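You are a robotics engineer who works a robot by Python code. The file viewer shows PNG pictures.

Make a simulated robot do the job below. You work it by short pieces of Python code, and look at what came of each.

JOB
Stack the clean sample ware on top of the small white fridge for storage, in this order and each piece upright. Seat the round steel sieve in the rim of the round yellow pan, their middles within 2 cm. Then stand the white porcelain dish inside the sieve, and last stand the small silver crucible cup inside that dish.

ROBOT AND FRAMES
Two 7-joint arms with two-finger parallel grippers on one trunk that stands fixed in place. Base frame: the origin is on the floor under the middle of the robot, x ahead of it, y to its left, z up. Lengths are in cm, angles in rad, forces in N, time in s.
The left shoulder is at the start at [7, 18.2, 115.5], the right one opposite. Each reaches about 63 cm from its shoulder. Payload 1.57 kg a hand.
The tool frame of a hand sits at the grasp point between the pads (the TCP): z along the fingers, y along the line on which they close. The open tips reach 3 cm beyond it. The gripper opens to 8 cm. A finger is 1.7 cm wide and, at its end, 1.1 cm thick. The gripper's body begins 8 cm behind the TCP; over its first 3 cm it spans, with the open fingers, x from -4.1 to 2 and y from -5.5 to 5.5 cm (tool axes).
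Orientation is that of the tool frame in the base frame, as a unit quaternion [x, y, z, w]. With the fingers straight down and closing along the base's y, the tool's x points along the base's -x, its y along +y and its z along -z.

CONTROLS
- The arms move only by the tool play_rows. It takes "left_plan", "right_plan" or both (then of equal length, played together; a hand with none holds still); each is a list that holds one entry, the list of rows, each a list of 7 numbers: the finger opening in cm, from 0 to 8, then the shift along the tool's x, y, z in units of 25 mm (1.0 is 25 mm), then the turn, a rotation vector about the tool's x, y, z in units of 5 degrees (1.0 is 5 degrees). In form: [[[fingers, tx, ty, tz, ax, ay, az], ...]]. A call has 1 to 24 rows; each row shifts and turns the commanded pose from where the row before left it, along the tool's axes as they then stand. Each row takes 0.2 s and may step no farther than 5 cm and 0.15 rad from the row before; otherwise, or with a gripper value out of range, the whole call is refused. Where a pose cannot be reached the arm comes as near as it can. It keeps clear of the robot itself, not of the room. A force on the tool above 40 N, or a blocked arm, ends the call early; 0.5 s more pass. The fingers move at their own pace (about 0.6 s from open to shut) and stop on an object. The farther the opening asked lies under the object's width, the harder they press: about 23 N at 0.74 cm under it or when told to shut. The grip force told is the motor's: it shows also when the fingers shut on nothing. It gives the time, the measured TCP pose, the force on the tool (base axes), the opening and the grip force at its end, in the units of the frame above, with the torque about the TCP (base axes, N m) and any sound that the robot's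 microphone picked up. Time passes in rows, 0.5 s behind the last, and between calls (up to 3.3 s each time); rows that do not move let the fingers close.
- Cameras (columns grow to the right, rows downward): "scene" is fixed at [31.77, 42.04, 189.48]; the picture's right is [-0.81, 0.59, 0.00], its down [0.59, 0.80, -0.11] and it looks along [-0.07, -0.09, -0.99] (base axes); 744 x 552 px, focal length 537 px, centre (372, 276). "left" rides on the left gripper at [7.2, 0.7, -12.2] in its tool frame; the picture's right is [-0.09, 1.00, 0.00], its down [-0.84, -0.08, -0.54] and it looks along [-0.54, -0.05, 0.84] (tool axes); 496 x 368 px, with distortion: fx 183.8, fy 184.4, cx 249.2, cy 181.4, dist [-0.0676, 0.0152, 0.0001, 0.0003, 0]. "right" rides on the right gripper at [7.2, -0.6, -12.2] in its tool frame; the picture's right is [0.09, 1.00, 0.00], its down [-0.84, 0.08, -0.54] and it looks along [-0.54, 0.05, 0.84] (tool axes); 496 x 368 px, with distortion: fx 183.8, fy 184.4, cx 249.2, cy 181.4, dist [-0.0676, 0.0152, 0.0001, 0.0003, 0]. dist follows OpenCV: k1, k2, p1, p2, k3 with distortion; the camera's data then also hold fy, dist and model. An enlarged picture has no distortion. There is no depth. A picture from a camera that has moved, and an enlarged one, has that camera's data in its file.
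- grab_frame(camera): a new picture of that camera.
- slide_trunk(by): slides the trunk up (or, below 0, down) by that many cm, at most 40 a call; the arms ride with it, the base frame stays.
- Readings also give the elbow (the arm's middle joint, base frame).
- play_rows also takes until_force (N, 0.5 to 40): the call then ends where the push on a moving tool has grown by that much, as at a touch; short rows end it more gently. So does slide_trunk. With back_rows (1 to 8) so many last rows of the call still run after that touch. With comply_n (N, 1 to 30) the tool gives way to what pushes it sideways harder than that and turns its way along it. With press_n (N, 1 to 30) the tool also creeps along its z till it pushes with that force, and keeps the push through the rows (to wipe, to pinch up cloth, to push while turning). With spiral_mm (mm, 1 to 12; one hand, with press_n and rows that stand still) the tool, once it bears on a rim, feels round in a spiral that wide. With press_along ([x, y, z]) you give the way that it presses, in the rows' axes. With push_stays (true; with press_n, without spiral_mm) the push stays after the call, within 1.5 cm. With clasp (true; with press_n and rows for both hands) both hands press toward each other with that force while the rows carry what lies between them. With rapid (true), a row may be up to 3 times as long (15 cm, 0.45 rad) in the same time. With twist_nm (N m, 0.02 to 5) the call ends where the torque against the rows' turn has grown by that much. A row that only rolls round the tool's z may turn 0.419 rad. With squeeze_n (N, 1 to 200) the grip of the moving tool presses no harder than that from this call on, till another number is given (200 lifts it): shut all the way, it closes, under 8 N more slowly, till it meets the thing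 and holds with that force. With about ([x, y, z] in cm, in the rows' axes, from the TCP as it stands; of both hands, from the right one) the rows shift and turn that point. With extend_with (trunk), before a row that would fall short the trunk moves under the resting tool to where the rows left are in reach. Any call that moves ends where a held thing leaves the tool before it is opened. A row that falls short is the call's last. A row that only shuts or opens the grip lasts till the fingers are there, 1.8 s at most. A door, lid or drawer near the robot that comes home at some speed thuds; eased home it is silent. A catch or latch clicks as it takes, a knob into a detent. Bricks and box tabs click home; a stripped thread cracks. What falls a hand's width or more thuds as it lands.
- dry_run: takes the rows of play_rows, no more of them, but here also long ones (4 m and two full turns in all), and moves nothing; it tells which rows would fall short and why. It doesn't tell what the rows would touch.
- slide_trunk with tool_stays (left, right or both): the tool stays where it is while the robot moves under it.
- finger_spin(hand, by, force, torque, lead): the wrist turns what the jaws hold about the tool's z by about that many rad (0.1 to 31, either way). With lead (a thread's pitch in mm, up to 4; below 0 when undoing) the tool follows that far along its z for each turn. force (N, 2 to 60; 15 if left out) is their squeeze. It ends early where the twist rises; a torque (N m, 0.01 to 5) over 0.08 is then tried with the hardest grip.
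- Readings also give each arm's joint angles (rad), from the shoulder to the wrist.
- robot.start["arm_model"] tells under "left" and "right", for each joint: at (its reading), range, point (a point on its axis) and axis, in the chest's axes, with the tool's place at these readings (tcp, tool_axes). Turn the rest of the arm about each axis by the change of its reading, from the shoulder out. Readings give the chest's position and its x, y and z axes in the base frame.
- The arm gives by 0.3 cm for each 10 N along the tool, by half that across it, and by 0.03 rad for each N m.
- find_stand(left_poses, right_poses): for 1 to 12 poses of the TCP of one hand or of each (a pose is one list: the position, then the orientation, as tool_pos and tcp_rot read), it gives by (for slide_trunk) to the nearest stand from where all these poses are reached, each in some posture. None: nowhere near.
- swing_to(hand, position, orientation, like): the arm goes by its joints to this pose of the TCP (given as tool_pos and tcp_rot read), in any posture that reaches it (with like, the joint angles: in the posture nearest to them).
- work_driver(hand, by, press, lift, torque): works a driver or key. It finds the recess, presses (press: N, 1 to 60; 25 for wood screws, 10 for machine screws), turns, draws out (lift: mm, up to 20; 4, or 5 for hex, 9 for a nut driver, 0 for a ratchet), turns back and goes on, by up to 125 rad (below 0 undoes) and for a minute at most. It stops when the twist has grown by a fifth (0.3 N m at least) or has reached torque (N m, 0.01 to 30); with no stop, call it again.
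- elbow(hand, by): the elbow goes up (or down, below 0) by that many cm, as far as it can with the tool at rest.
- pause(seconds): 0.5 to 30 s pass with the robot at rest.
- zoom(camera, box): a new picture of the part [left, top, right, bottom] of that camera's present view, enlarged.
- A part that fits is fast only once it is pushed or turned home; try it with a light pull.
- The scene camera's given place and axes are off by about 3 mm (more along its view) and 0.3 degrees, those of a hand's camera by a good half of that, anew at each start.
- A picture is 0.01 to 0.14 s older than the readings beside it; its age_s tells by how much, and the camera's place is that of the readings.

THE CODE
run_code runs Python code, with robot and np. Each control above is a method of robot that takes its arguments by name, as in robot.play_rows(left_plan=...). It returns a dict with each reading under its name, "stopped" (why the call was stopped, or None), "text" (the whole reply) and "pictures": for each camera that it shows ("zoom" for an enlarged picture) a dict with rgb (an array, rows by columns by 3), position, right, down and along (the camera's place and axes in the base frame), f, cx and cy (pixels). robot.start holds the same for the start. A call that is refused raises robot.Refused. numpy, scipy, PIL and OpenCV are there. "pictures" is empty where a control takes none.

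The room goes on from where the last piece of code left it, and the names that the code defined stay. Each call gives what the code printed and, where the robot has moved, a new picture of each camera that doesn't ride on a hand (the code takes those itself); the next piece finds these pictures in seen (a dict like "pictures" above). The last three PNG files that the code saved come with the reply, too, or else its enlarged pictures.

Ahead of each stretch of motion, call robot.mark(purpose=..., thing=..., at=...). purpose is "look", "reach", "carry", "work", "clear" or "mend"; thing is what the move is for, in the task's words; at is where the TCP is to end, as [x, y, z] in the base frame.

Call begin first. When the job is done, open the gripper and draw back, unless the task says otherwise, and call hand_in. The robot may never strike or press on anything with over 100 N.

Request:
begin()

```text
The code runs in /workdir/runs/start0.
t: 0.0
left_tool_pos: [24.4, 30.04, 113.7]
left_tcp_rot: [-0.001, 1.0, 0.0, 0.0]
left_force: [0.4, 0.7, 0.1]
left_ft_torque: [-0.01, -0.01, -0.04]
left_width: 7.96
left_grasp_force: 0.1
left_joint angles: [0.262, 2.192, 0.216, 1.89, 2.32, -1.794, 0.394]
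left_elbow: [5.77, 35.73, 128.7]
right_tool_pos: [27.46, 4.42, 116.78]
right_tcp_rot: [0.0, 1.0, 0.0, 0.0]
right_force: [-0.7, -0.4, -0.6]
right_ft_torque: [-0.03, 0.0, -0.02]
right_width: 8.0
right_grasp_force: 0.2
right_joint angles: [2.176, -0.126, -1.22, 1.154, -1.077, 2.009, -1.641]
right_elbow: [24.03, -13.37, 128.44]
trunk travel left (down, up): [-79.3, 14.7]
chest position: [0.23, 0.2, 115.51]
chest axes: [[1.0, -0.0002, -0.0016], [0.0002, 1.0, -0.0019], [0.0016, 0.0019, 1.0]]
at 0 s; pictures: scene
```

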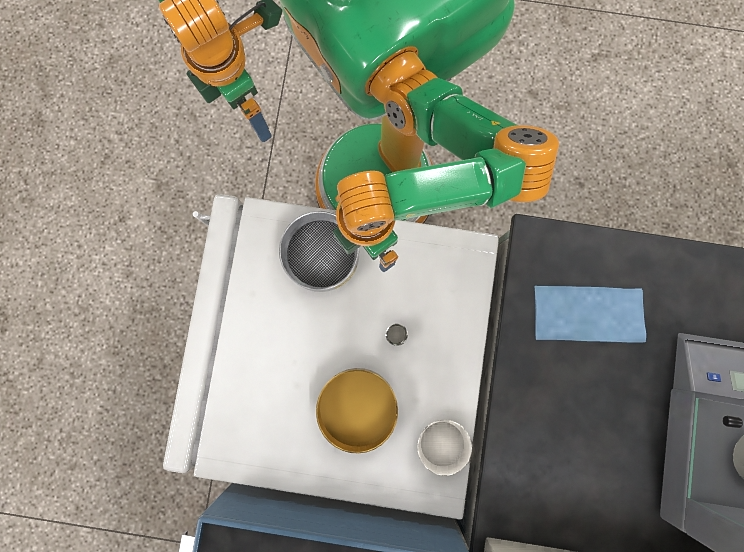

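```python
from PIL import Image
print(robot.start.keys())
print(robot.start['arm_model'])
p=robot.start['pictures']['scene']
print({k:v for k,v in p.items() if k!='rgb'})
S0=p
z=robot.zoom(camera='scene',box=[260,190,500,490])
print(z['text'])
Z0=z['pictures']['zoom']
print({k:v for k,v in Z0.items() if k!='rgb'}, Z0['rgb'].shape)
Image.fromarray(Z0['rgb']).save('z0.png')
l=robot.grab_frame(camera='left'); L0=l['pictures']['left']
print({k:v for k,v in L0.items() if k!='rgb'})
Image.fromarray(L0['rgb']).resize((992,736),Image.LANCZOS).save('l0.png')
r=robot.grab_frame(camera='right'); R0=r['pictures']['right']
Image.fromarray(R0['rgb']).resize((992,736),Image.LANCZOS).save('r0.png')
```

```text
dict_keys(['stopped', 'text', 't', 'left_tool_pos', 'left_tcp_rot', 'left_force', 'left_ft_torque', 'left_width', 'left_grasp_force', 'left_joint angles', 'left_elbow', 'right_tool_pos', 'right_tcp_rot', 'right_force', 'right_ft_torque', 'right_width', 'right_grasp_force', 'right_joint angles', 'right_elbow', 'trunk travel left (down, up)', 'chest position', 'chest axes', 'pictures', 'arm_model'])
{'left': {'at': [0.26162, 2.19126, 0.21625, 1.89054, 2.32024, -1.7942, 0.39532], 'range': [[-1.15192, 2.96706], [-0.40143, 2.56563], [-2.56563, 2.56563], [0.03491, 2.51327], [-2.86234, 2.86234], [-2.00713, 2.00713], [-3.00197, 3.00197]], 'point': [[6.81, 12.76, 0.02], [6.81, 17.99, 0.03], [5.82, 23.31, 3.71], [5.52, 35.45, 13.27], [11.63, 34.67, 16.21], [23.96, 29.54, 19.28], [23.99, 29.56, 13.78]], 'axis': [[0.0, -1.0, -0.0019], [0.9656, -0.0005, 0.2602], [0.1513, -0.8125, -0.563], [0.4139, 0.5693, -0.7104], [-0.8997, 0.3746, -0.2241], [-0.3833, -0.9236, -0.0046], [-0.0041, -0.0032, 1.0]], 'slides': [False, False, False, False, False, False, False], 'tcp': [24.05, 29.61, -1.72], 'tool_axes':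 [[-1.0, -0.0019, -0.0041], [-0.0019, 1.0, 0.0032], [0.0041, 0.0032, -1.0]]}, 'right': {'at': [2.1773, -0.12514, -1.21981, 1.15454, -1.07669, 2.00957, -1.63974], 'range': [[-1.15192, 2.96706], [-0.40143, 2.56563], [-2.56563, 2.56563], [0.03491, 2.51327], [-2.86234, 2.86234], [-2.00713, 2.00713], [-3.00197, 3.00197]], 'point': [[6.81, -13.2, -0.03], [6.81, -18.42, -0.04], [12.15, -17.61, 3.67], [23.94, -13.63, 12.83], [26.27, -8.4, 16.55], [27.12, 3.96, 22.41], [27.13, 3.98, 16.91]], 'axis': [[0.0, -1.0, -0.0019], [0.5713, 0.0015, -0.8207], [0.8143, 0.1238, 0.5671], [-0.5013, -0.3426, 0.7946], [0.0617, 0.9018, 0.4277], [-0.9976, 0.0694, -0.0025], [0.0027, 0.0029, -1.0]], 'slides': [False, False, False, False, False, False, False], 'tcp': [27.17, 4.02, 1.41], 'tool_axes': [[-1.0, 0.0005, -0.0027], [0.0005, 1.0, 0.0029], [0.0027, 0.0029, -1.0]]}}
{'position': array([ 31.77,  42.04, 189.48]), 'right': array([-0.8063,  0.5915,  0.    ]), 'down': array([ 0.5877,  0.8011, -0.1137]), 'along': array([-0.0672, -0.0916, -0.9935]), 'f': 537.4, 'cx': 372.0, 'cy': 276.0, 'age_s': 0.039}
1.84 times; it has an f, cx and cy of its own
{'position': array([ 31.77,  42.04, 189.48]), 'right': array([-0.8063,  0.5915,  0.    ]), 'down': array([ 0.5877,  0.8011, -0.1137]), 'along': array([-0.0672, -0.0916, -0.9935]), 'f': 988.8, 'cx': 357.3, 'cy': 158.2, 'age_s': 0.039} (552, 744, 3)
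{'position': array([ 17.28,  30.58, 125.77]), 'right': array([ 9.120e-02,  9.958e-01, -6.000e-04]), 'down': array([ 0.837 , -0.0763,  0.5419]), 'along': array([ 0.5395, -0.05  , -0.8405]), 'f': 183.8, 'cx': 249.2, 'cy': 181.4, 'fy': 184.4, 'dist': array([-0.0676,  0.0152,  0.0001,  0.0003,  0.    ]), 'model': 'radial', 'age_s': 0.041}
at 0 s; pictures: z0.png, l0.png, r0.png
```

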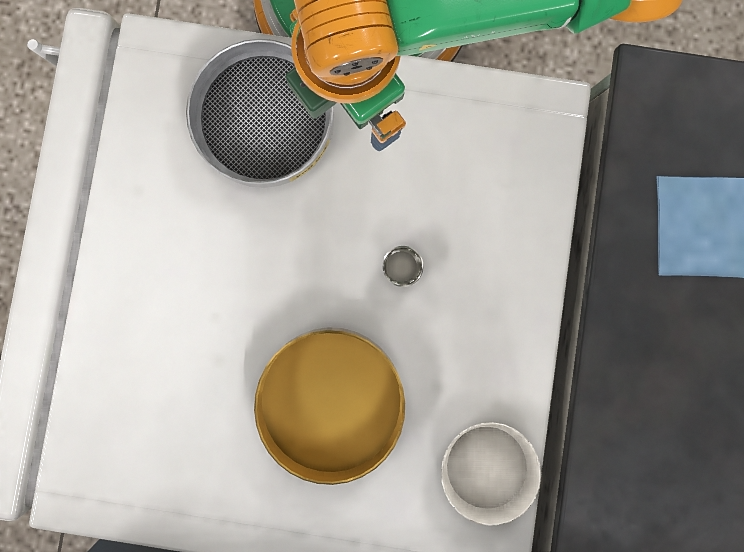

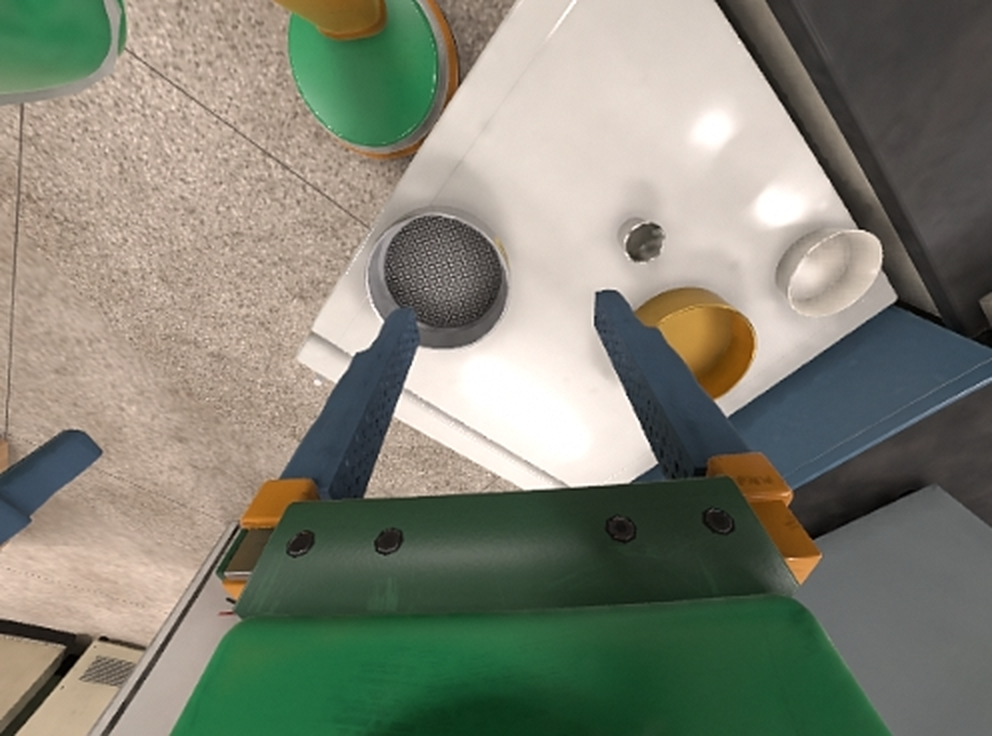

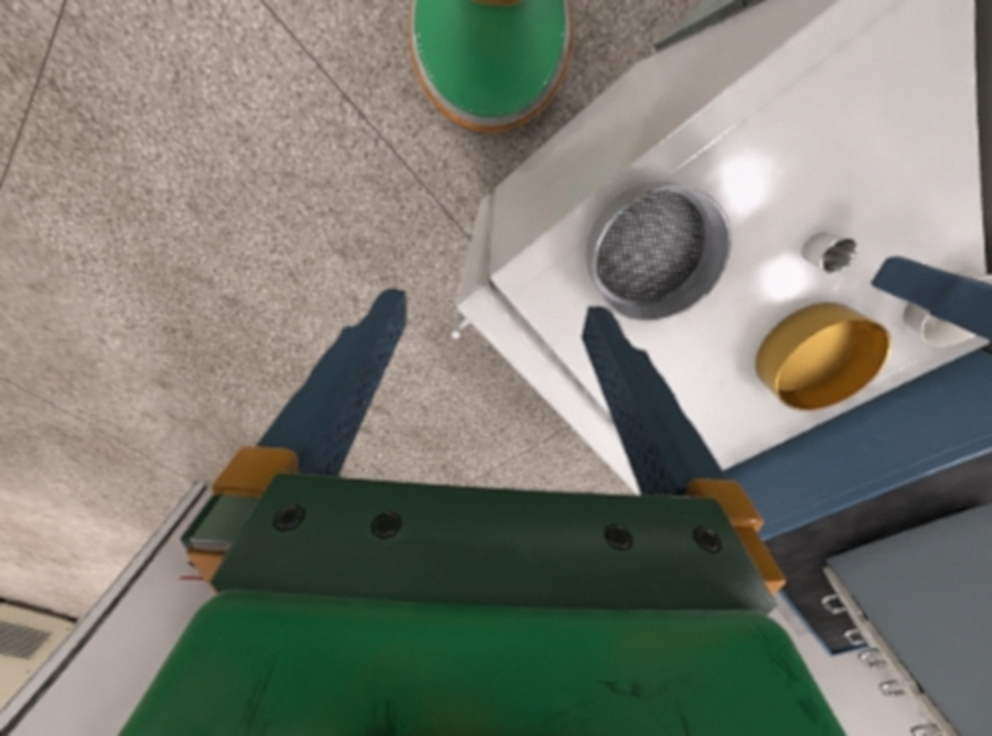

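```python
def zm(cam,box,name):
    z=robot.zoom(camera=cam,box=box); P=z['pictures']['zoom']
    Image.fromarray(P['rgb']).save(name+'.png'); print(name,z['text'],P['rgb'].shape,P['f'],P['cx'],P['cy']); return P
Zs=zm('scene',[262,205,382,295],'zs')
Zp=zm('scene',[297,365,417,455],'zp')
Zd=zm('scene',[385,402,505,492],'zd')
```

```text
zs 6.13 times; it has an f, cx and cy of its own (552, 744, 3) 3296.2 678.7 435.5
zp 6.13 times; it has an f, cx and cy of its own (552, 744, 3) 3296.2 464.0 -545.9
zd 6.13 times; it has an f, cx and cy of its own (552, 744, 3) 3296.2 -75.7 -772.8
at 0 s; pictures: zs.png, zp.png, zd.png
```

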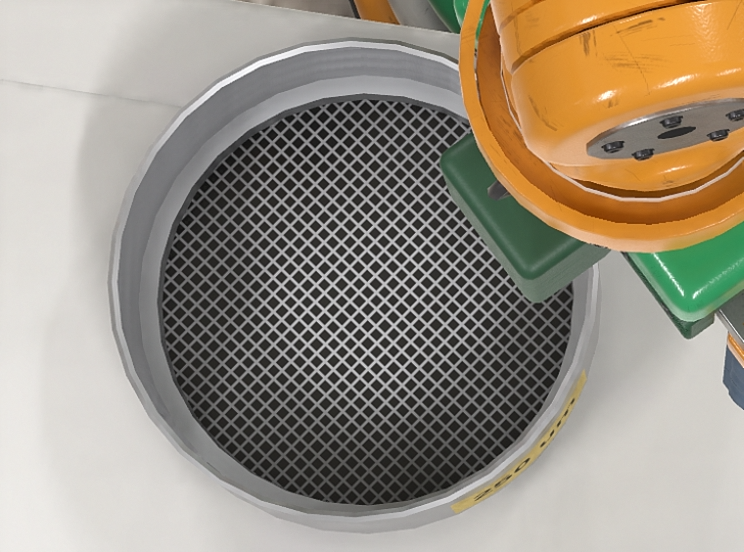

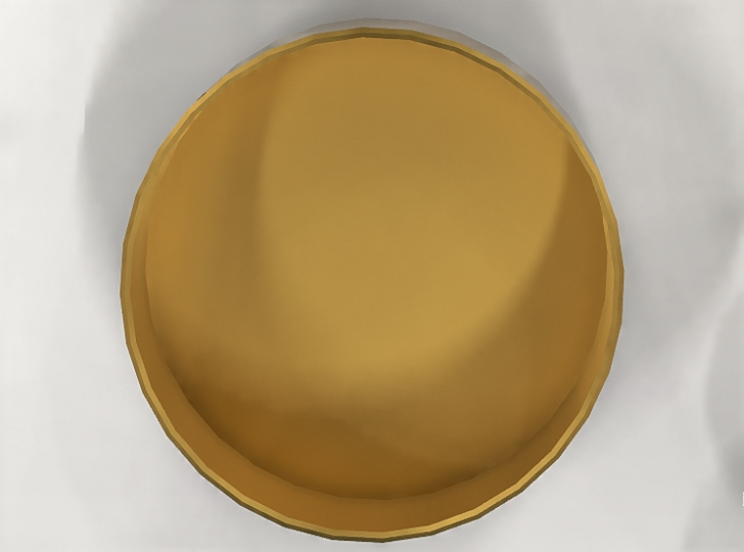

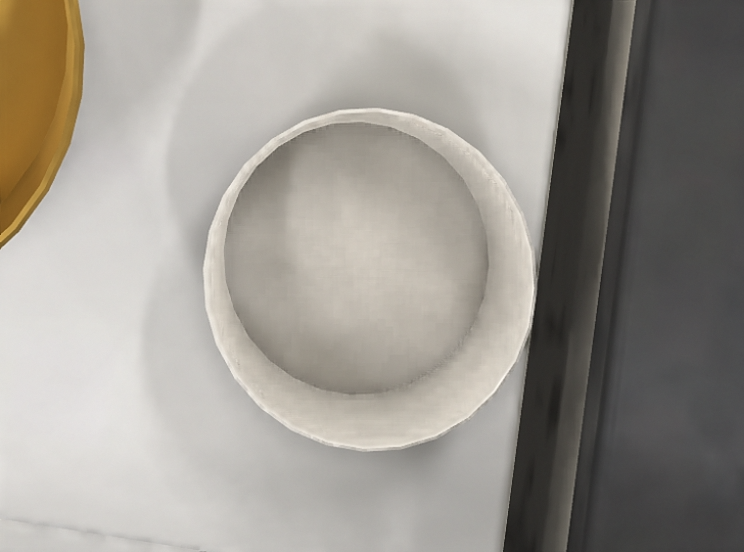

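```python
Ls=zm('left',[165,95,275,180],'ls')
Lp=zm('left',[285,100,415,205],'lp')
Ld=zm('left',[370,100,460,170],'ld')
```

```text
ls 4.23 times; it has an f, cx and cy of its own (369, 496, 3) 777.1 375.6 374.6
lp 3.33 times; it has an f, cx and cy of its own (369, 496, 3) 612.2 -104.5 286.4
ld 4.83 times; it has an f, cx and cy of its own (369, 496, 3) 888.2 -600.0 423.7
at 0 s; pictures: ls.png, lp.png, ld.png
```

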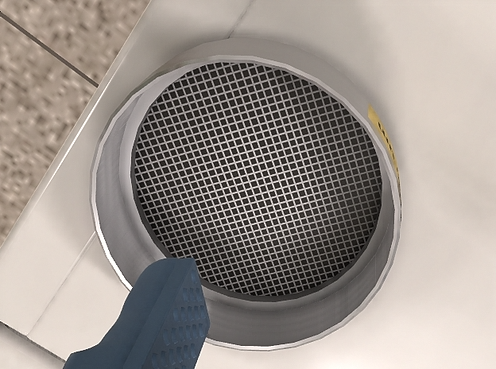

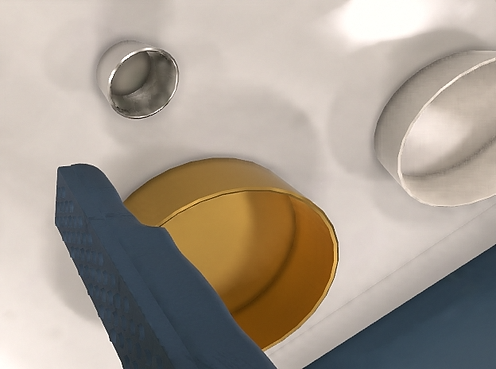

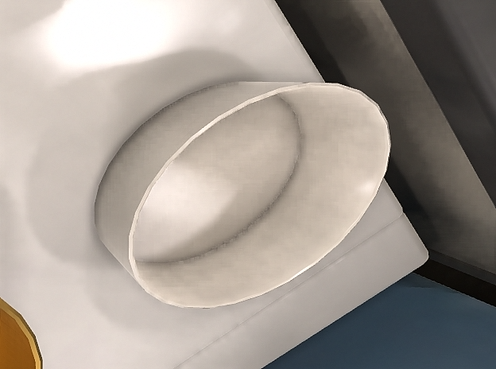

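```python
Rs=zm('right',[275,85,385,168],'rs')
Rp=zm('right',[355,105,496,215],'rp')
Zc=zm('scene',[350,299,444,369],'zc')
```

```text
rs 4.21 times; it has an f, cx and cy of its own (369, 496, 3) 774.0 -106.8 425.2
rp 3.11 times; it has an f, cx and cy of its own (369, 496, 3) 572.5 -335.5 256.2
zc 7.89 times; it has an f, cx and cy of its own (552, 744, 3) 4237.9 174.9 -181.4
at 0 s; pictures: rs.png, rp.png, zc.png
```

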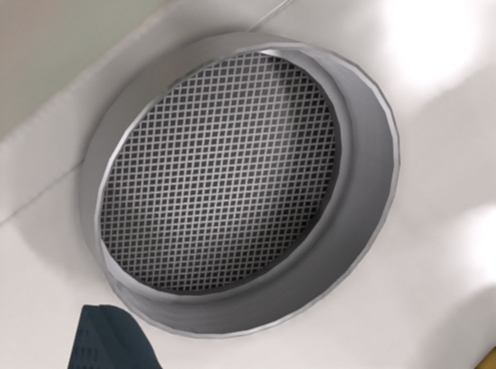

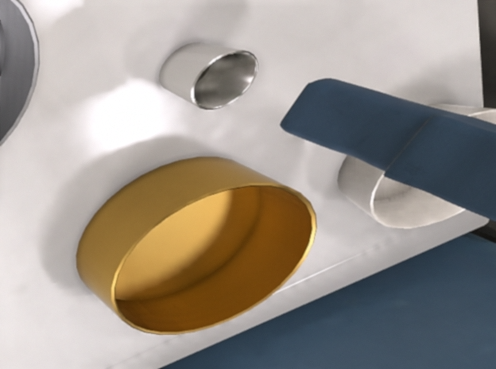

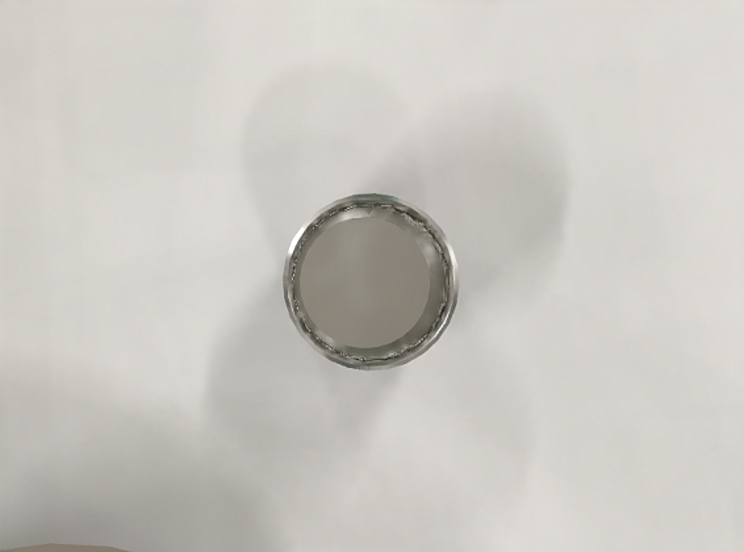

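```python
import cv2
from scipy.optimize import least_squares
from scipy.spatial.transform import Rotation as Rot
def ray(P,u,v):
    if 'dist' in P and P.get('dist') is not None:
        K=np.array([[P['f'],0,P['cx']],[0,P.get('fy',P['f']),P['cy']],[0,0,1]])
        x,y=cv2.undistortPoints(np.array([[[u,v]]],float),K,np.array(P['dist']))[0,0]
    else:
        x=(u-P['cx'])/P['f']; y=(v-P['cy'])/P.get('fy',P['f'])
    d=x*np.array(P['right'])+y*np.array(P['down'])+np.array(P['along'])
    return np.array(P['position'],float),d/np.linalg.norm(d)
def onz(P,u,v,z):
    o,d=ray(P,u,v); return o+d*(z-o[2])/d[2]
def proj(P,X):
    X=np.atleast_2d(X)-np.array(P['position'])
    M=np.array([P['right'],P['down'],P['along']]).T
    c=np.linalg.solve(M,X.T).T
    x=c[:,0]/c[:,2]; y=c[:,1]/c[:,2]
    if 'dist' in P and P.get('dist') is not None:
        k1,k2,p1,p2,k3=P['dist']; r2=x*x+y*y; s=1+k1*r2+k2*r2**2+k3*r2**3
        x,y=x*s+2*p1*x*y+p2*(r2+2*x*x), y*s+p1*(r2+2*y*y)+2*p2*x*y
    return np.c_[P['cx']+P['f']*x,P['cy']+P.get('fy',P['f'])*y]
def circ(c,n=360):
    a=np.linspace(0,2*np.pi,n,endpoint=False)
    return np.c_[c[0]+c[3]*np.cos(a),c[1]+c[3]*np.sin(a),np.full(n,c[2])]
def fitc(obs,x0,fix=None):
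    def res(c):
        out=[]
        for P,pts in obs:
            for u,v in pts:
                X=onz(P,u,v,c[2]); out.append(np.hypot(X[0]-c[0],X[1]-c[1])-c[3])
        if fix:
            for i,val in fix.items(): out.append(100*(c[i]-val))
        return np.array(out)
    s=least_squares(res,x0); return s.x,np.round(res(s.x),2)
def tri(obs):
    A=np.zeros((3,3));b=np.zeros(3)
    for P,(u,v) in obs:
        o,d=ray(P,u,v); M=np.eye(3)-np.outer(d,d); A+=M;b+=M@o
    X=np.linalg.solve(A,b); return X,[np.round(proj(P,X)[0]-uv,1) for P,uv in obs]
def over(P,cs,name,sc=2):
    im=cv2.resize(np.ascontiguousarray(P['rgb']),None,fx=sc,fy=sc,interpolation=cv2.INTER_CUBIC)
    cols=[(255,0,0),(0,200,0),(0,0,255),(255,0,255),(0,200,200)]
    for i,c in enumerate(cs):
        for u,v in proj(P,circ(c,72)):
            cv2.circle(im,(int(round((u+.5)*sc-.5)),int(round((v+.5)*sc-.5))),1,cols[i%5],-1)
    Image.fromarray(im).save(name+'.png')
print(Ls.keys())
sv,r=fitc([(Zs,[(109,280),(120,215),(148,152),(203,87),(270,54),(355,38),(420,46),(122,360),(165,437),(235,492),(320,518),(410,513),(480,484),(545,428),(585,360),(598,290)]),
 (Ls,[(90,190),(98,143),(125,100),(170,68),(225,55),(300,68),(350,104),(385,150),(400,210),(392,265),(360,310),(305,342),(250,350),(110,260)]),
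 (Rs,[(95,220),(105,168),(142,112),(200,66),(260,45),(320,47),(370,80),(396,130),(398,180),(370,248),(310,304),(260,329),(200,337),(140,316),(104,270)])],[33,27,90,7])
print('sieve',sv,r)
pn,r=fitc([(Zp,[(121,285),(133,205),(175,125),(235,68),(320,31),(410,29),(495,58),(570,122),(612,200),(624,285),(607,375),(555,462),(480,518),(383,542),(290,529),(200,473),(142,385)]),
 (Lp,[(175,212),(225,190),(275,188),(315,205),(337,240),(333,280),(305,322),(270,346)]),
 (Rp,[(112,290),(125,257),(165,216),(215,192),(265,182),(300,194),(317,222),(308,255),(270,297),(220,324),(170,334),(130,325)])],[36,55,90,7])
print('pan',pn,r)
ds,r=fitc([(Zd,[(203,275),(215,213),(255,152),(310,118),(370,108),(440,125),(500,175),(530,235),(535,290),(517,360),(465,420),(380,451),(300,435),(240,385),(212,330)]),
 (Ld,[(129,245),(140,200),(180,147),(240,104),(300,84),(345,85),(380,107),(390,145),(378,190),(335,250),(270,290),(210,307),(160,300),(137,278)])],[28,72,90,5])
print('dish',ds,r)
Lc=zm('left',[297,100,349,139],'lc'); Rc=zm('right',[390,107,442,146],'rc')
over(Lc,[],'lc'); over(Rc,[],'rc')
```

```text
dict_keys(['position', 'right', 'down', 'along', 'f', 'cx', 'cy', 'age_s', 'rgb'])
sieve [30.53638865 22.87622845 89.35160139  7.5061196 ] [-0.33 -0.32 -0.21  0.02  0.03  0.17  0.27 -0.36 -0.32 -0.29 -0.22 -0.08
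  0.04  0.2   0.34  0.36 -0.06 -0.17 -0.29 -0.34 -0.32 -0.19 -0.18 -0.01
  0.13  0.33  0.36  0.4   0.48  0.06  0.25  0.32  0.18  0.1   0.06  0.03
 -0.14 -0.15 -0.1  -0.09 -0.22 -0.1   0.03  0.12  0.18]
pan [42.06869622 51.09081628 89.66074074  7.46095293] [-0.25 -0.19 -0.11 -0.01  0.11  0.17  0.24  0.29  0.3   0.23  0.16  0.12
  0.04 -0.08 -0.15 -0.23 -0.31 -0.49 -0.4  -0.33 -0.18  0.08  0.31  0.5
  0.38  0.32  0.25  0.24 -0.02 -0.01 -0.27 -0.27 -0.28 -0.19 -0.13 -0.01
  0.17]
dish [33.00739187 65.77751607 88.84756413  4.92780582] [-0.15 -0.13 -0.07 -0.03  0.02  0.09  0.14  0.17  0.14  0.12  0.06  0.02
 -0.04 -0.12 -0.17  0.11  0.11  0.   -0.1  -0.17 -0.17 -0.16 -0.15 -0.09
  0.13  0.03  0.1   0.16  0.13]
lc 8.96 times; it has an f, cx and cy of its own (369, 496, 3) 1646.3 -428.5 750.0
rc 8.29 times; it has an f, cx and cy of its own (369, 496, 3) 1524.3 -1213.7 665.8
at 0 s; pictures: lc.png, rc.png
```

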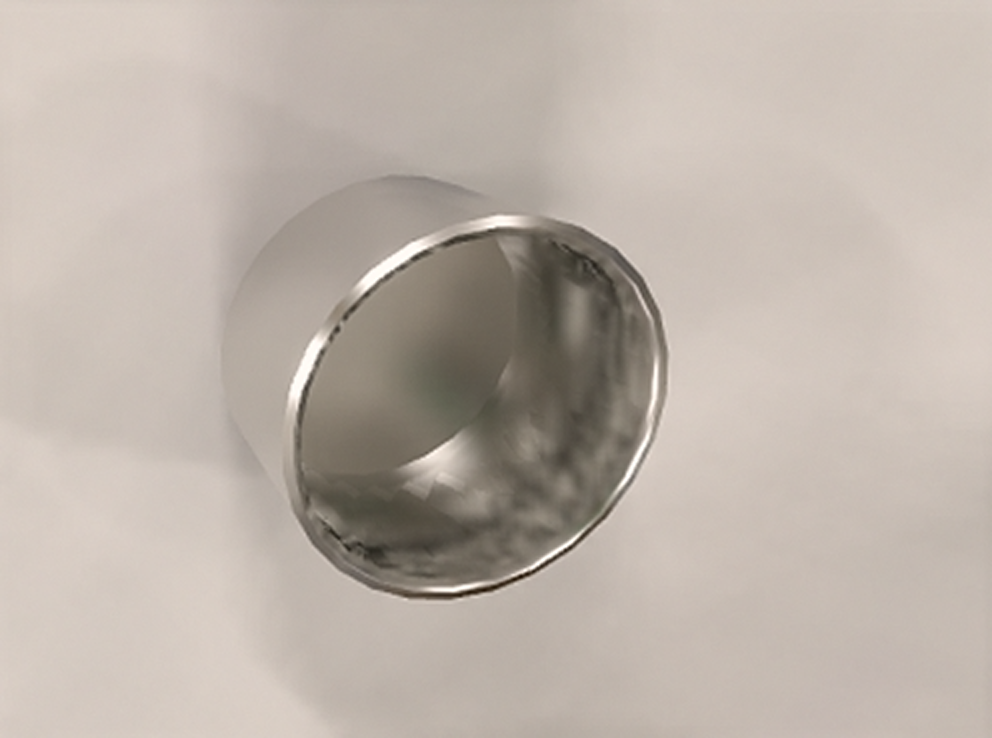

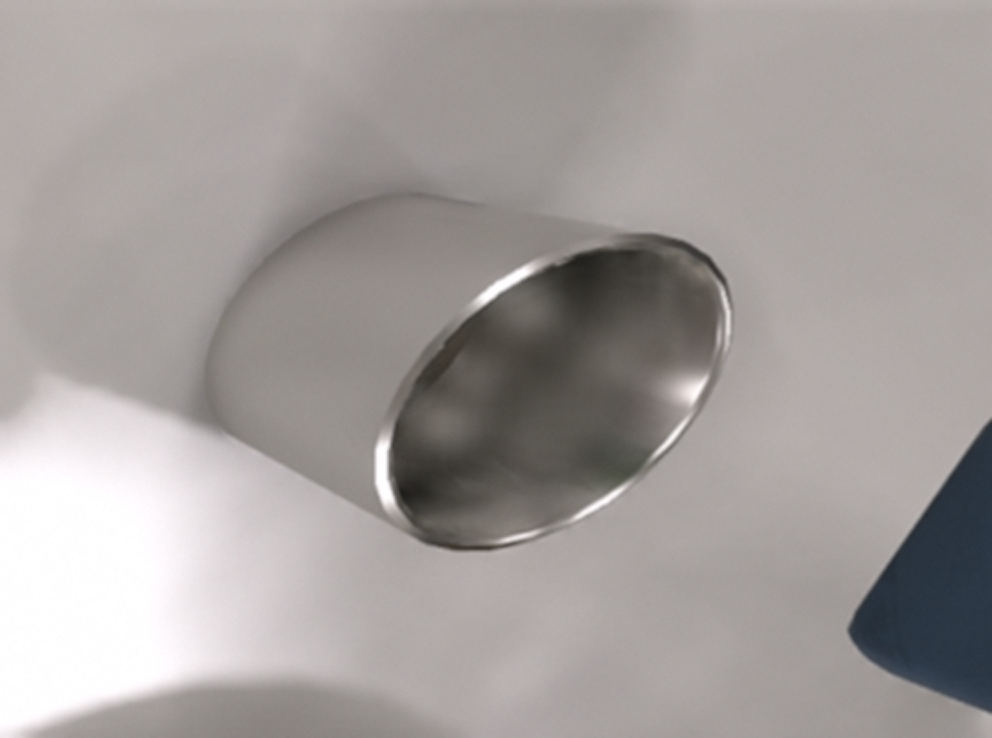

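```python
h=lambda pts:[((u+.5)/2-.5,(v+.5)/2-.5) for u,v in pts]
for P in (Zs,Zp,Zd,Zc,Z0,S0): P['cam']='s'
for P in (Ls,Lp,Ld,Lc,L0): P['cam']='l'
for P in (Rs,Rp,Rc,R0): P['cam']='r'
OBS={
'sv':[(Zs,[(109,280),(120,215),(148,152),(203,87),(270,54),(355,38),(420,46),(122,360),(165,437),(235,492),(320,518),(410,513),(480,484),(545,428),(585,360),(598,290)]),
 (Ls,[(90,190),(98,143),(125,100),(170,68),(225,55),(300,68),(350,104),(385,150),(400,210),(392,265),(360,310),(305,342),(250,350),(110,260)]),
 (Rs,[(95,220),(105,168),(142,112),(200,66),(260,45),(320,47),(370,80),(396,130),(398,180),(370,248),(310,304),(260,329),(200,337),(140,316),(104,270)])],
'pn':[(Zp,[(121,285),(133,205),(175,125),(235,68),(320,31),(410,29),(495,58),(570,122),(612,200),(624,285),(607,375),(555,462),(480,518),(383,542),(290,529),(200,473),(142,385)]),
 (Lp,[(175,212),(225,190),(275,188),(315,205),(337,240),(333,280),(305,322),(270,346)]),
 (Rp,[(112,290),(125,257),(165,216),(215,192),(265,182),(300,194),(317,222),(308,255),(270,297),(220,324),(170,334),(130,325)])],
'ds':[(Zd,[(203,275),(215,213),(255,152),(310,118),(370,108),(440,125),(500,175),(530,235),(535,290),(517,360),(465,420),(380,451),(300,435),(240,385),(212,330)]),
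 (Ld,[(129,245),(140,200),(180,147),(240,104),(300,84),(345,85),(380,107),(390,145),(378,190),(335,250),(270,290),(210,307),(160,300),(137,278)])],
'cr':[(Zc,[(283,280),(295,237),(330,204),(372,193),(415,205),(448,238),(460,282),(448,326),(415,359),(372,370),(328,358),(295,326)]),
 (Lc,h([(284,440),(300,360),(350,285),(420,236),(500,214),(580,226),(640,275),(668,360),(650,450),(590,535),(510,585),(440,600),(360,582),(305,530)])),
 (Rc,h([(375,465),(400,385),(460,310),(540,255),(640,234),(700,250),(732,310),(715,385),(655,465),(570,525),(480,549),(410,532)]))],
'crb':[(Lc,h([(222,350),(235,295),(275,240),(330,195),(390,176)])),(Rc,h([(207,375),(220,320),(265,258),(330,212),(390,194)]))],
'pnb':[(Lp,[(135,192),(165,171),(200,159)]),(Rp,[(77,255),(88,222),(120,190),(160,166),(195,157)])],
'dsb':[(Ld,[(95,215),(103,180),(130,140),(170,107),(215,86)])],
'dsf':[(Zd,[(225,255),(245,185),(290,141),(355,122),(420,138),(470,185),(489,260),(470,325),(420,376),(355,394),(290,376),(243,325)]),(Ld,[(303,135),(297,165),(270,205),(230,240),(180,259)])],
'mesh':[(Zs,[(162,295),(180,215),(230,148),(295,110),(370,99),(440,110),(175,375),(215,440),(573,310)]),(Ls,[(135,170),(150,225),(205,285),(260,298),(320,285),(365,245),(382,190)]),(Rs,[(336,145),(325,100),(322,200),(285,245),(235,280),(180,291),(135,280)])],
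'pnf':[(Zp,[(147,265),(162,345),(205,425),(280,478),(370,498),(470,478),(550,420),(595,345),(608,260)])],
}
def corr(P,cp):
    # cp: 6 numbers in the camera's own axes: shift (cm), turn (deg)
    M=np.array([P['right'],P['down'],P['along']]).T
    Q=dict(P); Q['position']=np.array(P['position'])+M@cp[:3]
    M2=M@Rot.from_rotvec(np.radians(cp[3:])).as_matrix()
    Q['right'],Q['down'],Q['along']=M2.T; return Q
def unpack(x):
    cams={'s':x[0:6],'l':x[6:12],'r':x[12:18]}; y=x[18:]
    C={'sv':y[0:4],'pn':y[4:8],'ds':y[8:12],'cr':y[12:16]}; zt=y[16]
    C['crb']=[*C['cr'][:2],zt,y[17]]; C['pnb']=[*C['pn'][:2],zt,y[18]]; C['dsb']=[*C['ds'][:2],zt,y[19]]
    C['dsf']=[*C['ds'][:2],y[20],y[21]]; C['mesh']=[*C['sv'][:2],y[22],y[23]]; C['pnf']=[*C['pn'][:2],y[24],y[25]]
    return cams,C
def resb(x):
    cams,C=unpack(x); out=[]
    for k,obs in OBS.items():
        c=C[k]
        for P,pts in obs:
            Q=corr(P,cams[P['cam']])
            for u,v in pts:
                X=onz(Q,u,v,c[2]); out.append((np.hypot(X[0]-c[0],X[1]-c[1])-c[3])/0.08)
    out+=list(cams['s']/np.array([.3,.3,.5,.3,.3,.3]))+list(cams['l']/np.array([.2,.2,.2,.25,.25,.25]))+list(cams['r']/np.array([.2,.2,.2,.25,.25,.25]))
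    return np.array(out)
x0=np.r_[np.zeros(18),sv,pn,ds,[28,44,88,2],85,1.8,7.3,4.2,85.3,4,86.5,6.3,85.3,7.2]
s=least_squares(resb,x0); cams,C=unpack(s.x)
sd=np.sqrt(np.diag(np.linalg.inv(s.jac.T@s.jac)))
np.set_printoptions(precision=2,suppress=True,linewidth=150)
print(cams); 
for k in C: print(k,np.array(C[k]))
print(sd[18:]); print(np.std(s.fun))
over(corr(Rs,cams['r']),[C['sv'],C['mesh'],[*C['sv'][:2],C['pnb'][2],7.1],[*C['sv'][:2],C['pnb'][2]+1,7.5]],'o1')
over(corr(Rp,cams['r']),[C['pn'],C['pnb'],C['cr'],C['crb'],C['ds'],C['dsb']],'o2')
over(corr(Ls,cams['l']),[C['sv'],C['mesh'],[*C['sv'][:2],C['pnb'][2],7.1],[*C['sv'][:2],C['pnb'][2]+1,7.5]],'o3')
```

```text
{'s': array([-0.19,  0.  , -0.11, -0.05, -0.16, -0.1 ]), 'l': array([-0.17, -0.16, -0.05, -0.03, -0.11,  0.16]), 'r': array([ 0.19,  0.12,  0.05, -0.11,  0.1 , -0.01])}
sv [30.63 22.79 89.68  7.5 ]
pn [42.2  50.96 89.9   7.44]
ds [33.24 65.79 88.49  4.96]
cr [28.13 44.19 88.42  2.09]
crb [28.13 44.19 84.86  1.8 ]
pnb [42.2  50.96 84.86  7.42]
dsb [33.24 65.79 84.86  4.08]
dsf [33.24 65.79 85.34  4.06]
mesh [30.63 22.79 85.07  6.64]
pnf [42.2  50.96 85.26  7.16]
[0.18 0.16 0.32 0.05 0.23 0.27 0.33 0.05 0.22 0.35 0.35 0.04 0.18 0.23 0.33 0.02 0.37 0.06 0.09 0.1  0.37 0.04 0.36 0.05 0.68 0.09]
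0.6031926636395025
at 0 s; pictures: o1.png, o2.png, o3.png
```

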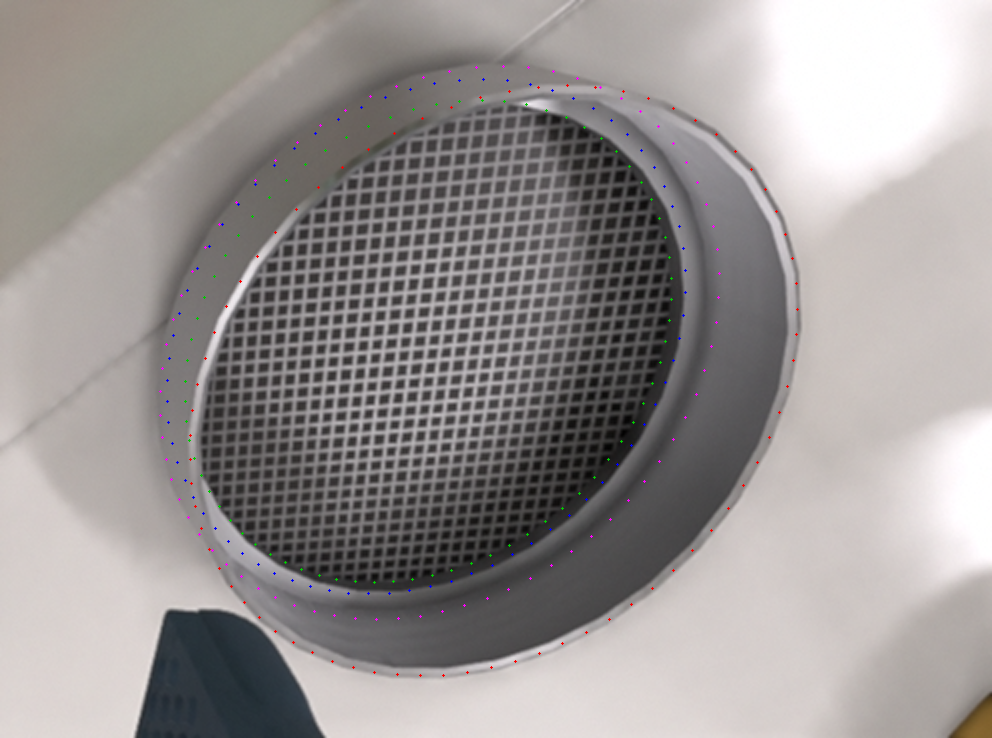

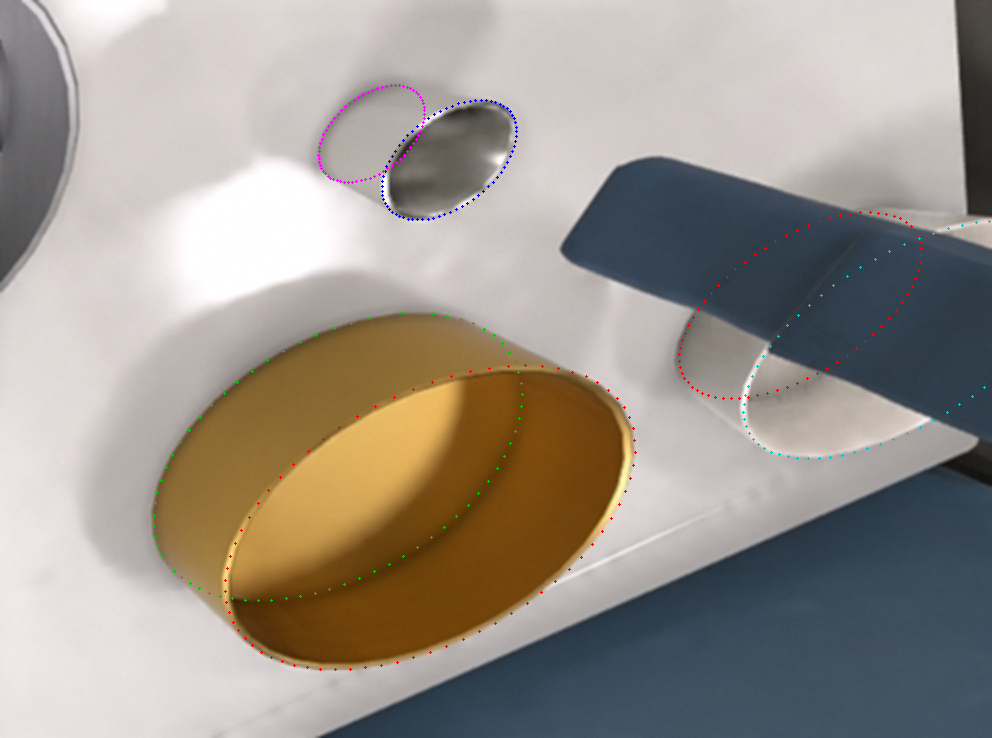

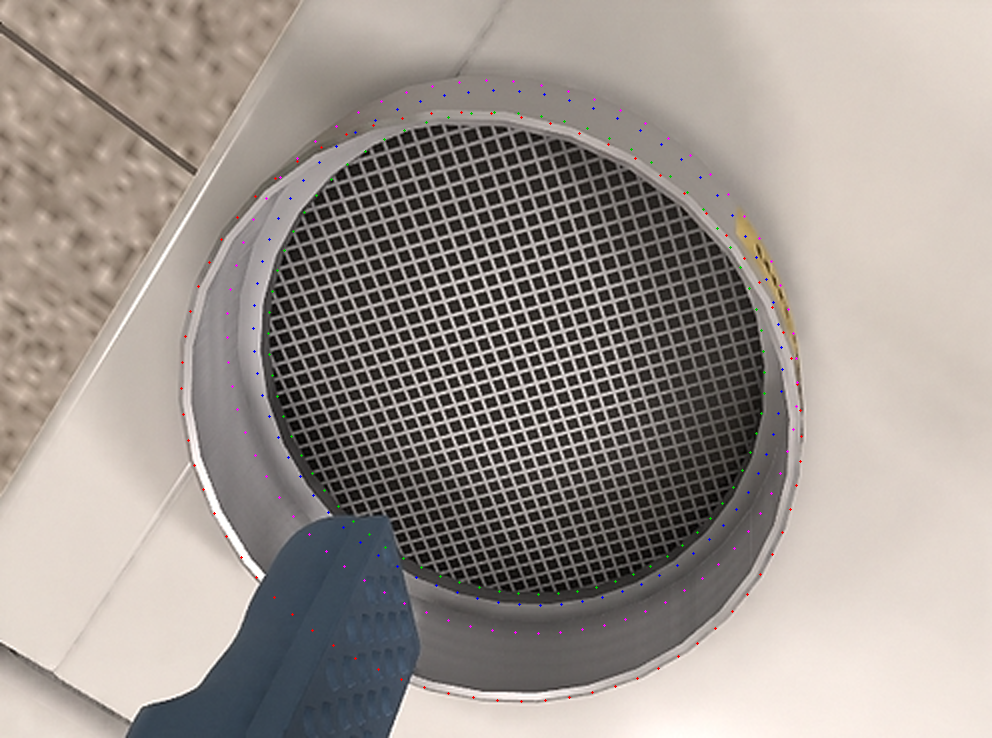

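```python
AM=robot.start['arm_model']['left']; CH=np.array(robot.start['chest position'])
def fk(q):
    pts=np.array(AM['point'],float); ax=np.array(AM['axis'],float); ax/=np.linalg.norm(ax,axis=1)[:,None]
    R=np.eye(3); t=np.zeros(3); out=[]
    for i in range(7):
        out.append(R@pts[i]+t)
        Ri=Rot.from_rotvec(ax[i]*(q[i]-AM['at'][i])).as_matrix()
        t=t+R@(pts[i]-Ri@pts[i]); R=R@Ri
    return R@np.array(AM['tcp'])+t, R@np.array(AM['tool_axes']).T, np.array(out)
for e in (0.035,.1,.2,.3,.4,.5,.6,.8,1,2.5):
    q=np.array(AM['at']); q[3]=e; _,_,o=fk(q); print(e,np.linalg.norm(o[5]-o[1]).round(2),end='; ')
print()
RD=np.diag([-1.,1,-1])
def ori(yaz,a=0,b=0):
    # yaz: azimuth (deg) of tool y; a: fingers lean toward +y (deg); b: fingers lean toward -x of tool (deg)
    return Rot.from_euler('z',yaz-90,degrees=True).as_matrix()@RD@Rot.from_euler('x',-a,degrees=True).as_matrix()@Rot.from_euler('y',-b,degrees=True).as_matrix()
def U(az): return np.array([np.cos(np.radians(az)),np.sin(np.radians(az)),0])
def pose(p,R): return [*map(float,p),*map(float,Rot.from_matrix(R).as_quat())]
SH=np.array([7.04,18.19,115.5])
def wd(p,R): return np.linalg.norm(p-21*R[:,2]-SH).round(2), (p-21*R[:,2]).round(1)
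cs=lambda k,z: np.array([C[k][0],C[k][1],z])
cands={'svpick':(cs('sv',89.9)-7.35*U(65),ori(65)),'svplace':(cs('pn',94.2)-7.35*U(43),ori(43)),
 'crpick':(cs('cr',88.5),ori(140,0,25)),'crplace':(cs('pn',93.5),ori(133,0,25))}
for b in (0,15,20,25,30):
    best=min(range(20,150),key=lambda az: wd(cs('ds',88.5)-4.85*U(az)-0.8*ori(az,13,b)[:,2],ori(az,13,b))[0])
    cands['ds%d_%d'%(b,best)]=(cs('ds',88.5)-4.85*U(best)-0.8*ori(best,13,b)[:,2],ori(best,13,b))
for k,(p,R) in cands.items():
    print(k,p,R[:,2],wd(p,R),robot.find_stand(left_poses=[pose(p,R)])['text'])
```

```text
0.035 42.06; 0.1 42.16; 0.2 42.22; 0.3 42.19; 0.4 42.04; 0.5 41.79; 0.6 41.44; 0.8 40.42; 1 39.0; 2.5 17.57; 
svpick [27.52 16.13 89.9 ] [ 0.  0. -1.] (np.float64(21.1), array([ 27.5,  16.1, 110.9])) by: 0.0
svplace [36.83 45.94 94.2 ] [ 0.  0. -1.] (np.float64(40.71), array([ 36.8,  45.9, 115.2])) by: None
crpick [28.13 44.19 88.5 ] [ 0.27  0.32 -0.91] (np.float64(25.86), array([ 22.4,  37.4, 107.5])) by: 0.0
crplace [42.2  50.96 93.5 ] [ 0.31  0.29 -0.91] (np.float64(39.3), array([ 35.7,  44.9, 112.5])) by: 0.0
ds0_60 [30.73 61.43 89.28] [ 0.11  0.19 -0.97] (np.float64(44.95), array([ 28.4,  57.3, 109.7])) by: None
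ds15_91 [33.12 60.76 89.25] [ 0.25  0.22 -0.94] (np.float64(43.69), array([ 27.8,  56.1, 109. ])) by: None
ds20_98 [33.67 60.78 89.23] [ 0.31  0.26 -0.92] (np.float64(42.87), array([ 27.2,  55.4, 108.5])) by: None
ds25_105 [34.21 60.86 89.21] [ 0.36  0.31 -0.88] (np.float64(41.97), array([ 26.8,  54.4, 107.8])) by: None
ds30_110 [34.58 60.94 89.18] [ 0.4   0.35 -0.84] (np.float64(41.05), array([ 26.1,  53.5, 106.9])) by: None
at 0 s; pictures: scene
```

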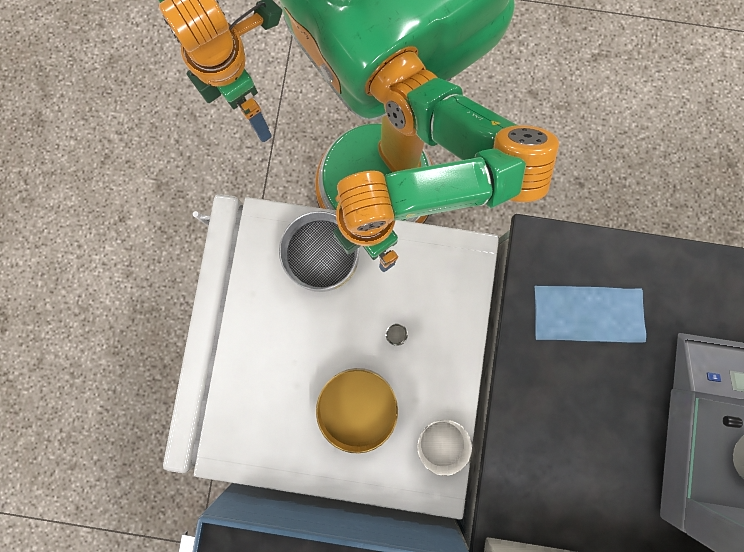

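```python
ST=robot.start
def cur():
    return np.array(ST['left_tool_pos'],float),Rot.from_quat(ST['left_tcp_rot']).as_matrix()
def torows(poses,start=None):
    p,R=start if start is not None else cur(); rows=[]
    for p2,R2,w in poses:
        t=R.T@(p2-p)/2.5; a=np.degrees(Rot.from_matrix(R.T@R2).as_rotvec())/5
        rows.append([float(w),*map(float,t),*map(float,a)]); p,R=p2,R2
    return rows
for k in ('svpick','svplace','ds30_110'):
    p,R=cands[k]; print(k,robot.dry_run(left_plan=[torows([(p,R,8)])])['text'])
for b in (0,5,10,15,20,25,30,-10,-20,-30):
    best=min(range(-50,150),key=lambda az: wd(cs('pn',94.2)-7.35*U(az),ori(az,0,b))[0])
    p,R=cs('pn',94.2)-7.35*U(best),ori(best,0,b)
    print('sv',b,best,wd(p,R)[0],robot.find_stand(left_poses=[pose(p,R)])['text'],'|',robot.dry_run(left_plan=[torows([(p,R,8)])])['text'])
for a,b in ((13,30),(13,35),(13,40),(13,45),(20,25),(20,30),(20,35),(25,0),(30,0),(35,0)):
    best=min(range(20,150),key=lambda az: wd(cs('ds',88.5)-4.85*U(az)-0.8*ori(az,a,b)[:,2],ori(az,a,b))[0])
    p,R=(cs('ds',88.5)-4.85*U(best)-0.8*ori(best,a,b)[:,2],ori(best,a,b))
    print('ds',a,b,best,wd(p,R)[0],robot.find_stand(left_poses=[pose(p,R)])['text'],'|',robot.dry_run(left_plan=[torows([(p,R,8)])])['text'])
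```

```text
svpick every row is in reach
svplace every row is in reach
ds30_110 every row is in reach
sv 0 43 40.71 by: None | every row is in reach
sv 5 56 40.49 by: None | every row is in reach
sv 10 69 39.86 by: 0.0 | every row is in reach
sv 15 78 38.94 by: 0.0 | every row is in reach
sv 20 86 37.82 by: 0.0 | every row is in reach
sv 25 92 36.61 by: 0.0 | every row is in reach
sv 30 98 35.38 by: 0.0 | every row is in reach
sv -10 16 39.86 by: 0.0 | every row is in reach
sv -20 -2 37.82 by: 0.0 | every row is in reach
sv -30 -12 35.38 by: 0.0 | every row is in reach
ds 13 30 110 41.05 by: None | every row is in reach
ds 13 35 115 40.17 by: -10.0 | every row is in reach
ds 13 40 119 39.38 by: -10.0 | every row is in reach
ds 13 45 122 38.72 by: -10.0 | every row is in reach
ds 20 25 99 40.4 by: -10.0 | every row is in reach
ds 20 30 104 39.72 by: -10.0 | every row is in reach
ds 20 35 109 39.07 by: -10.0 | every row is in reach
ds 25 0 60 40.92 by: None | every row is in reach
ds 30 0 60 39.43 by: -10.0 | every row is in reach
ds 35 0 61 38.09 by: -10.0 | every row is in reach
at 0 s; pictures: scene
```

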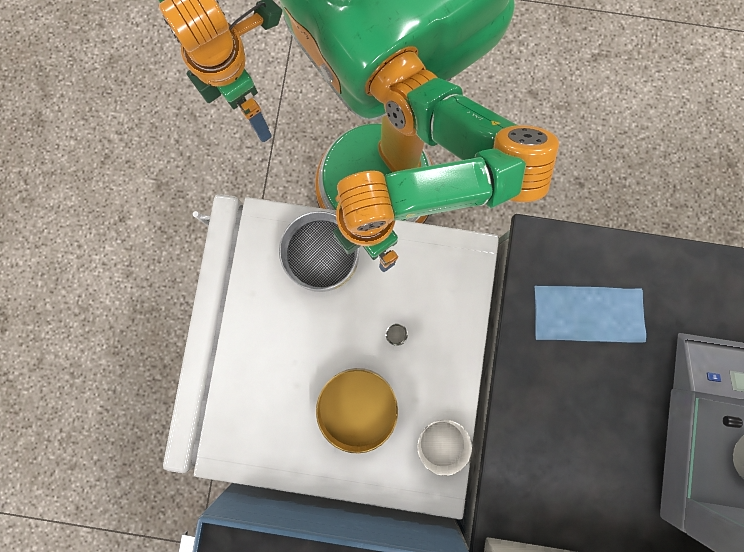

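```python
from scipy.spatial.transform import Slerp
from math import comb
CMD=None
def ease(n,k=0.3):
    t=(np.arange(n)+.5)/n; v=np.minimum(1,np.minimum(t,1-t)/k); return np.cumsum(v)/v.sum()
def bez(ctrl,R1,w,n,start=None,w0=None,rspan=(0,1)):
    p0,R0=start if start is not None else cur()
    P=np.array([p0]+[np.array(c,float) for c in ctrl]); m=len(P)-1
    tt=np.linspace(0,1,400); B=sum(comb(m,i)*((1-tt)**(m-i)*tt**i)[:,None]*P[i] for i in range(m+1))
    L=np.r_[0,np.cumsum(np.linalg.norm(np.diff(B,axis=0),axis=1))]+tt*1e-9; L/=L[-1]
    sl=Slerp([0,1],Rot.from_matrix([R0,R1])); out=[]
    for s_ in ease(n):
        s_=min(s_,1); p=np.array([np.interp(s_,L,B[:,j]) for j in range(3)])
        f=float(np.clip((s_-rspan[0])/(rspan[1]-rspan[0]),0,1))
        out.append((p,sl(f).as_matrix(),w if w0 is None else w0+(w-w0)*f))
    return out
def show(r):
    print({k:r[k] for k in ('stopped','t','left_tool_pos','left_tcp_rot','left_force','left_ft_torque','left_width','left_grasp_force','left_joint angles','left_elbow','chest position') if k in r})
    for line in r['text'].split('\n'):
        if not line.startswith(('left_','right_','t:','chest','trunk')): print('  >',line)
def play(poses,start=None,**kw):
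    global ST,CMD
    rows=torows(poses,start)
    d=robot.dry_run(left_plan=[rows])['text']
    if 'every row is in reach' not in d: print('DRY:',d); raise RuntimeError('dry')
    r=robot.play_rows(left_plan=[rows],**kw); ST=r; CMD=poses[-1][:2]; show(r)
    print('  err',(cur()[0]-CMD[0]).round(2),np.degrees(Rot.from_matrix(cur()[1]@CMD[1].T).as_rotvec()).round(2))
    return r
YS=47
Rsv=ori(YS); gsv=cs('sv',89.9)-7.35*U(YS); print(gsv,wd(gsv,Rsv))
hov=gsv+[0,0,6]
path=bez([hov+[0,1.5,5],hov],Rsv,3.5,13,w0=8,rspan=(0,.85))
print(robot.dry_run(left_plan=[torows(path+[(gsv,Rsv,3.5)])])['text'])
robot.mark(purpose='reach',thing='round steel sieve',at=list(map(float,gsv)))
play(path)
L1=robot.grab_frame(camera='left')['pictures']['left']; L1['cam']='l'
over(corr(L1,cams['l']),[C['sv'],C['mesh'],C['pn'],C['cr']],'l1')
```

```text
[25.62 17.41 89.9 ] (np.float64(19.15), array([ 25.6,  17.4, 110.9]))
every row is in reach
{'stopped': None, 't': 3.2, 'left_tool_pos': [25.66, 17.19, 95.96], 'left_tcp_rot': [0.366, 0.931, 0.001, 0.0], 'left_force': [-0.1, -0.2, 0.1], 'left_ft_torque': [-0.01, -0.01, 0.03], 'left_width': 3.52, 'left_grasp_force': 0.0, 'left_joint angles': [-0.628, 2.354, 0.585, 2.452, 1.843, -0.99, 0.513], 'left_elbow': [18.05, 32.67, 127.54], 'chest position': [0.21, 0.21, 115.51]}
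  > left joints allow a turn about the tool's z of: [3.491, -2.618]
  err [ 0.04 -0.22  0.06] [ 0.11 -0.04  0.08]
at 3 s; pictures: scene, l1.png
```

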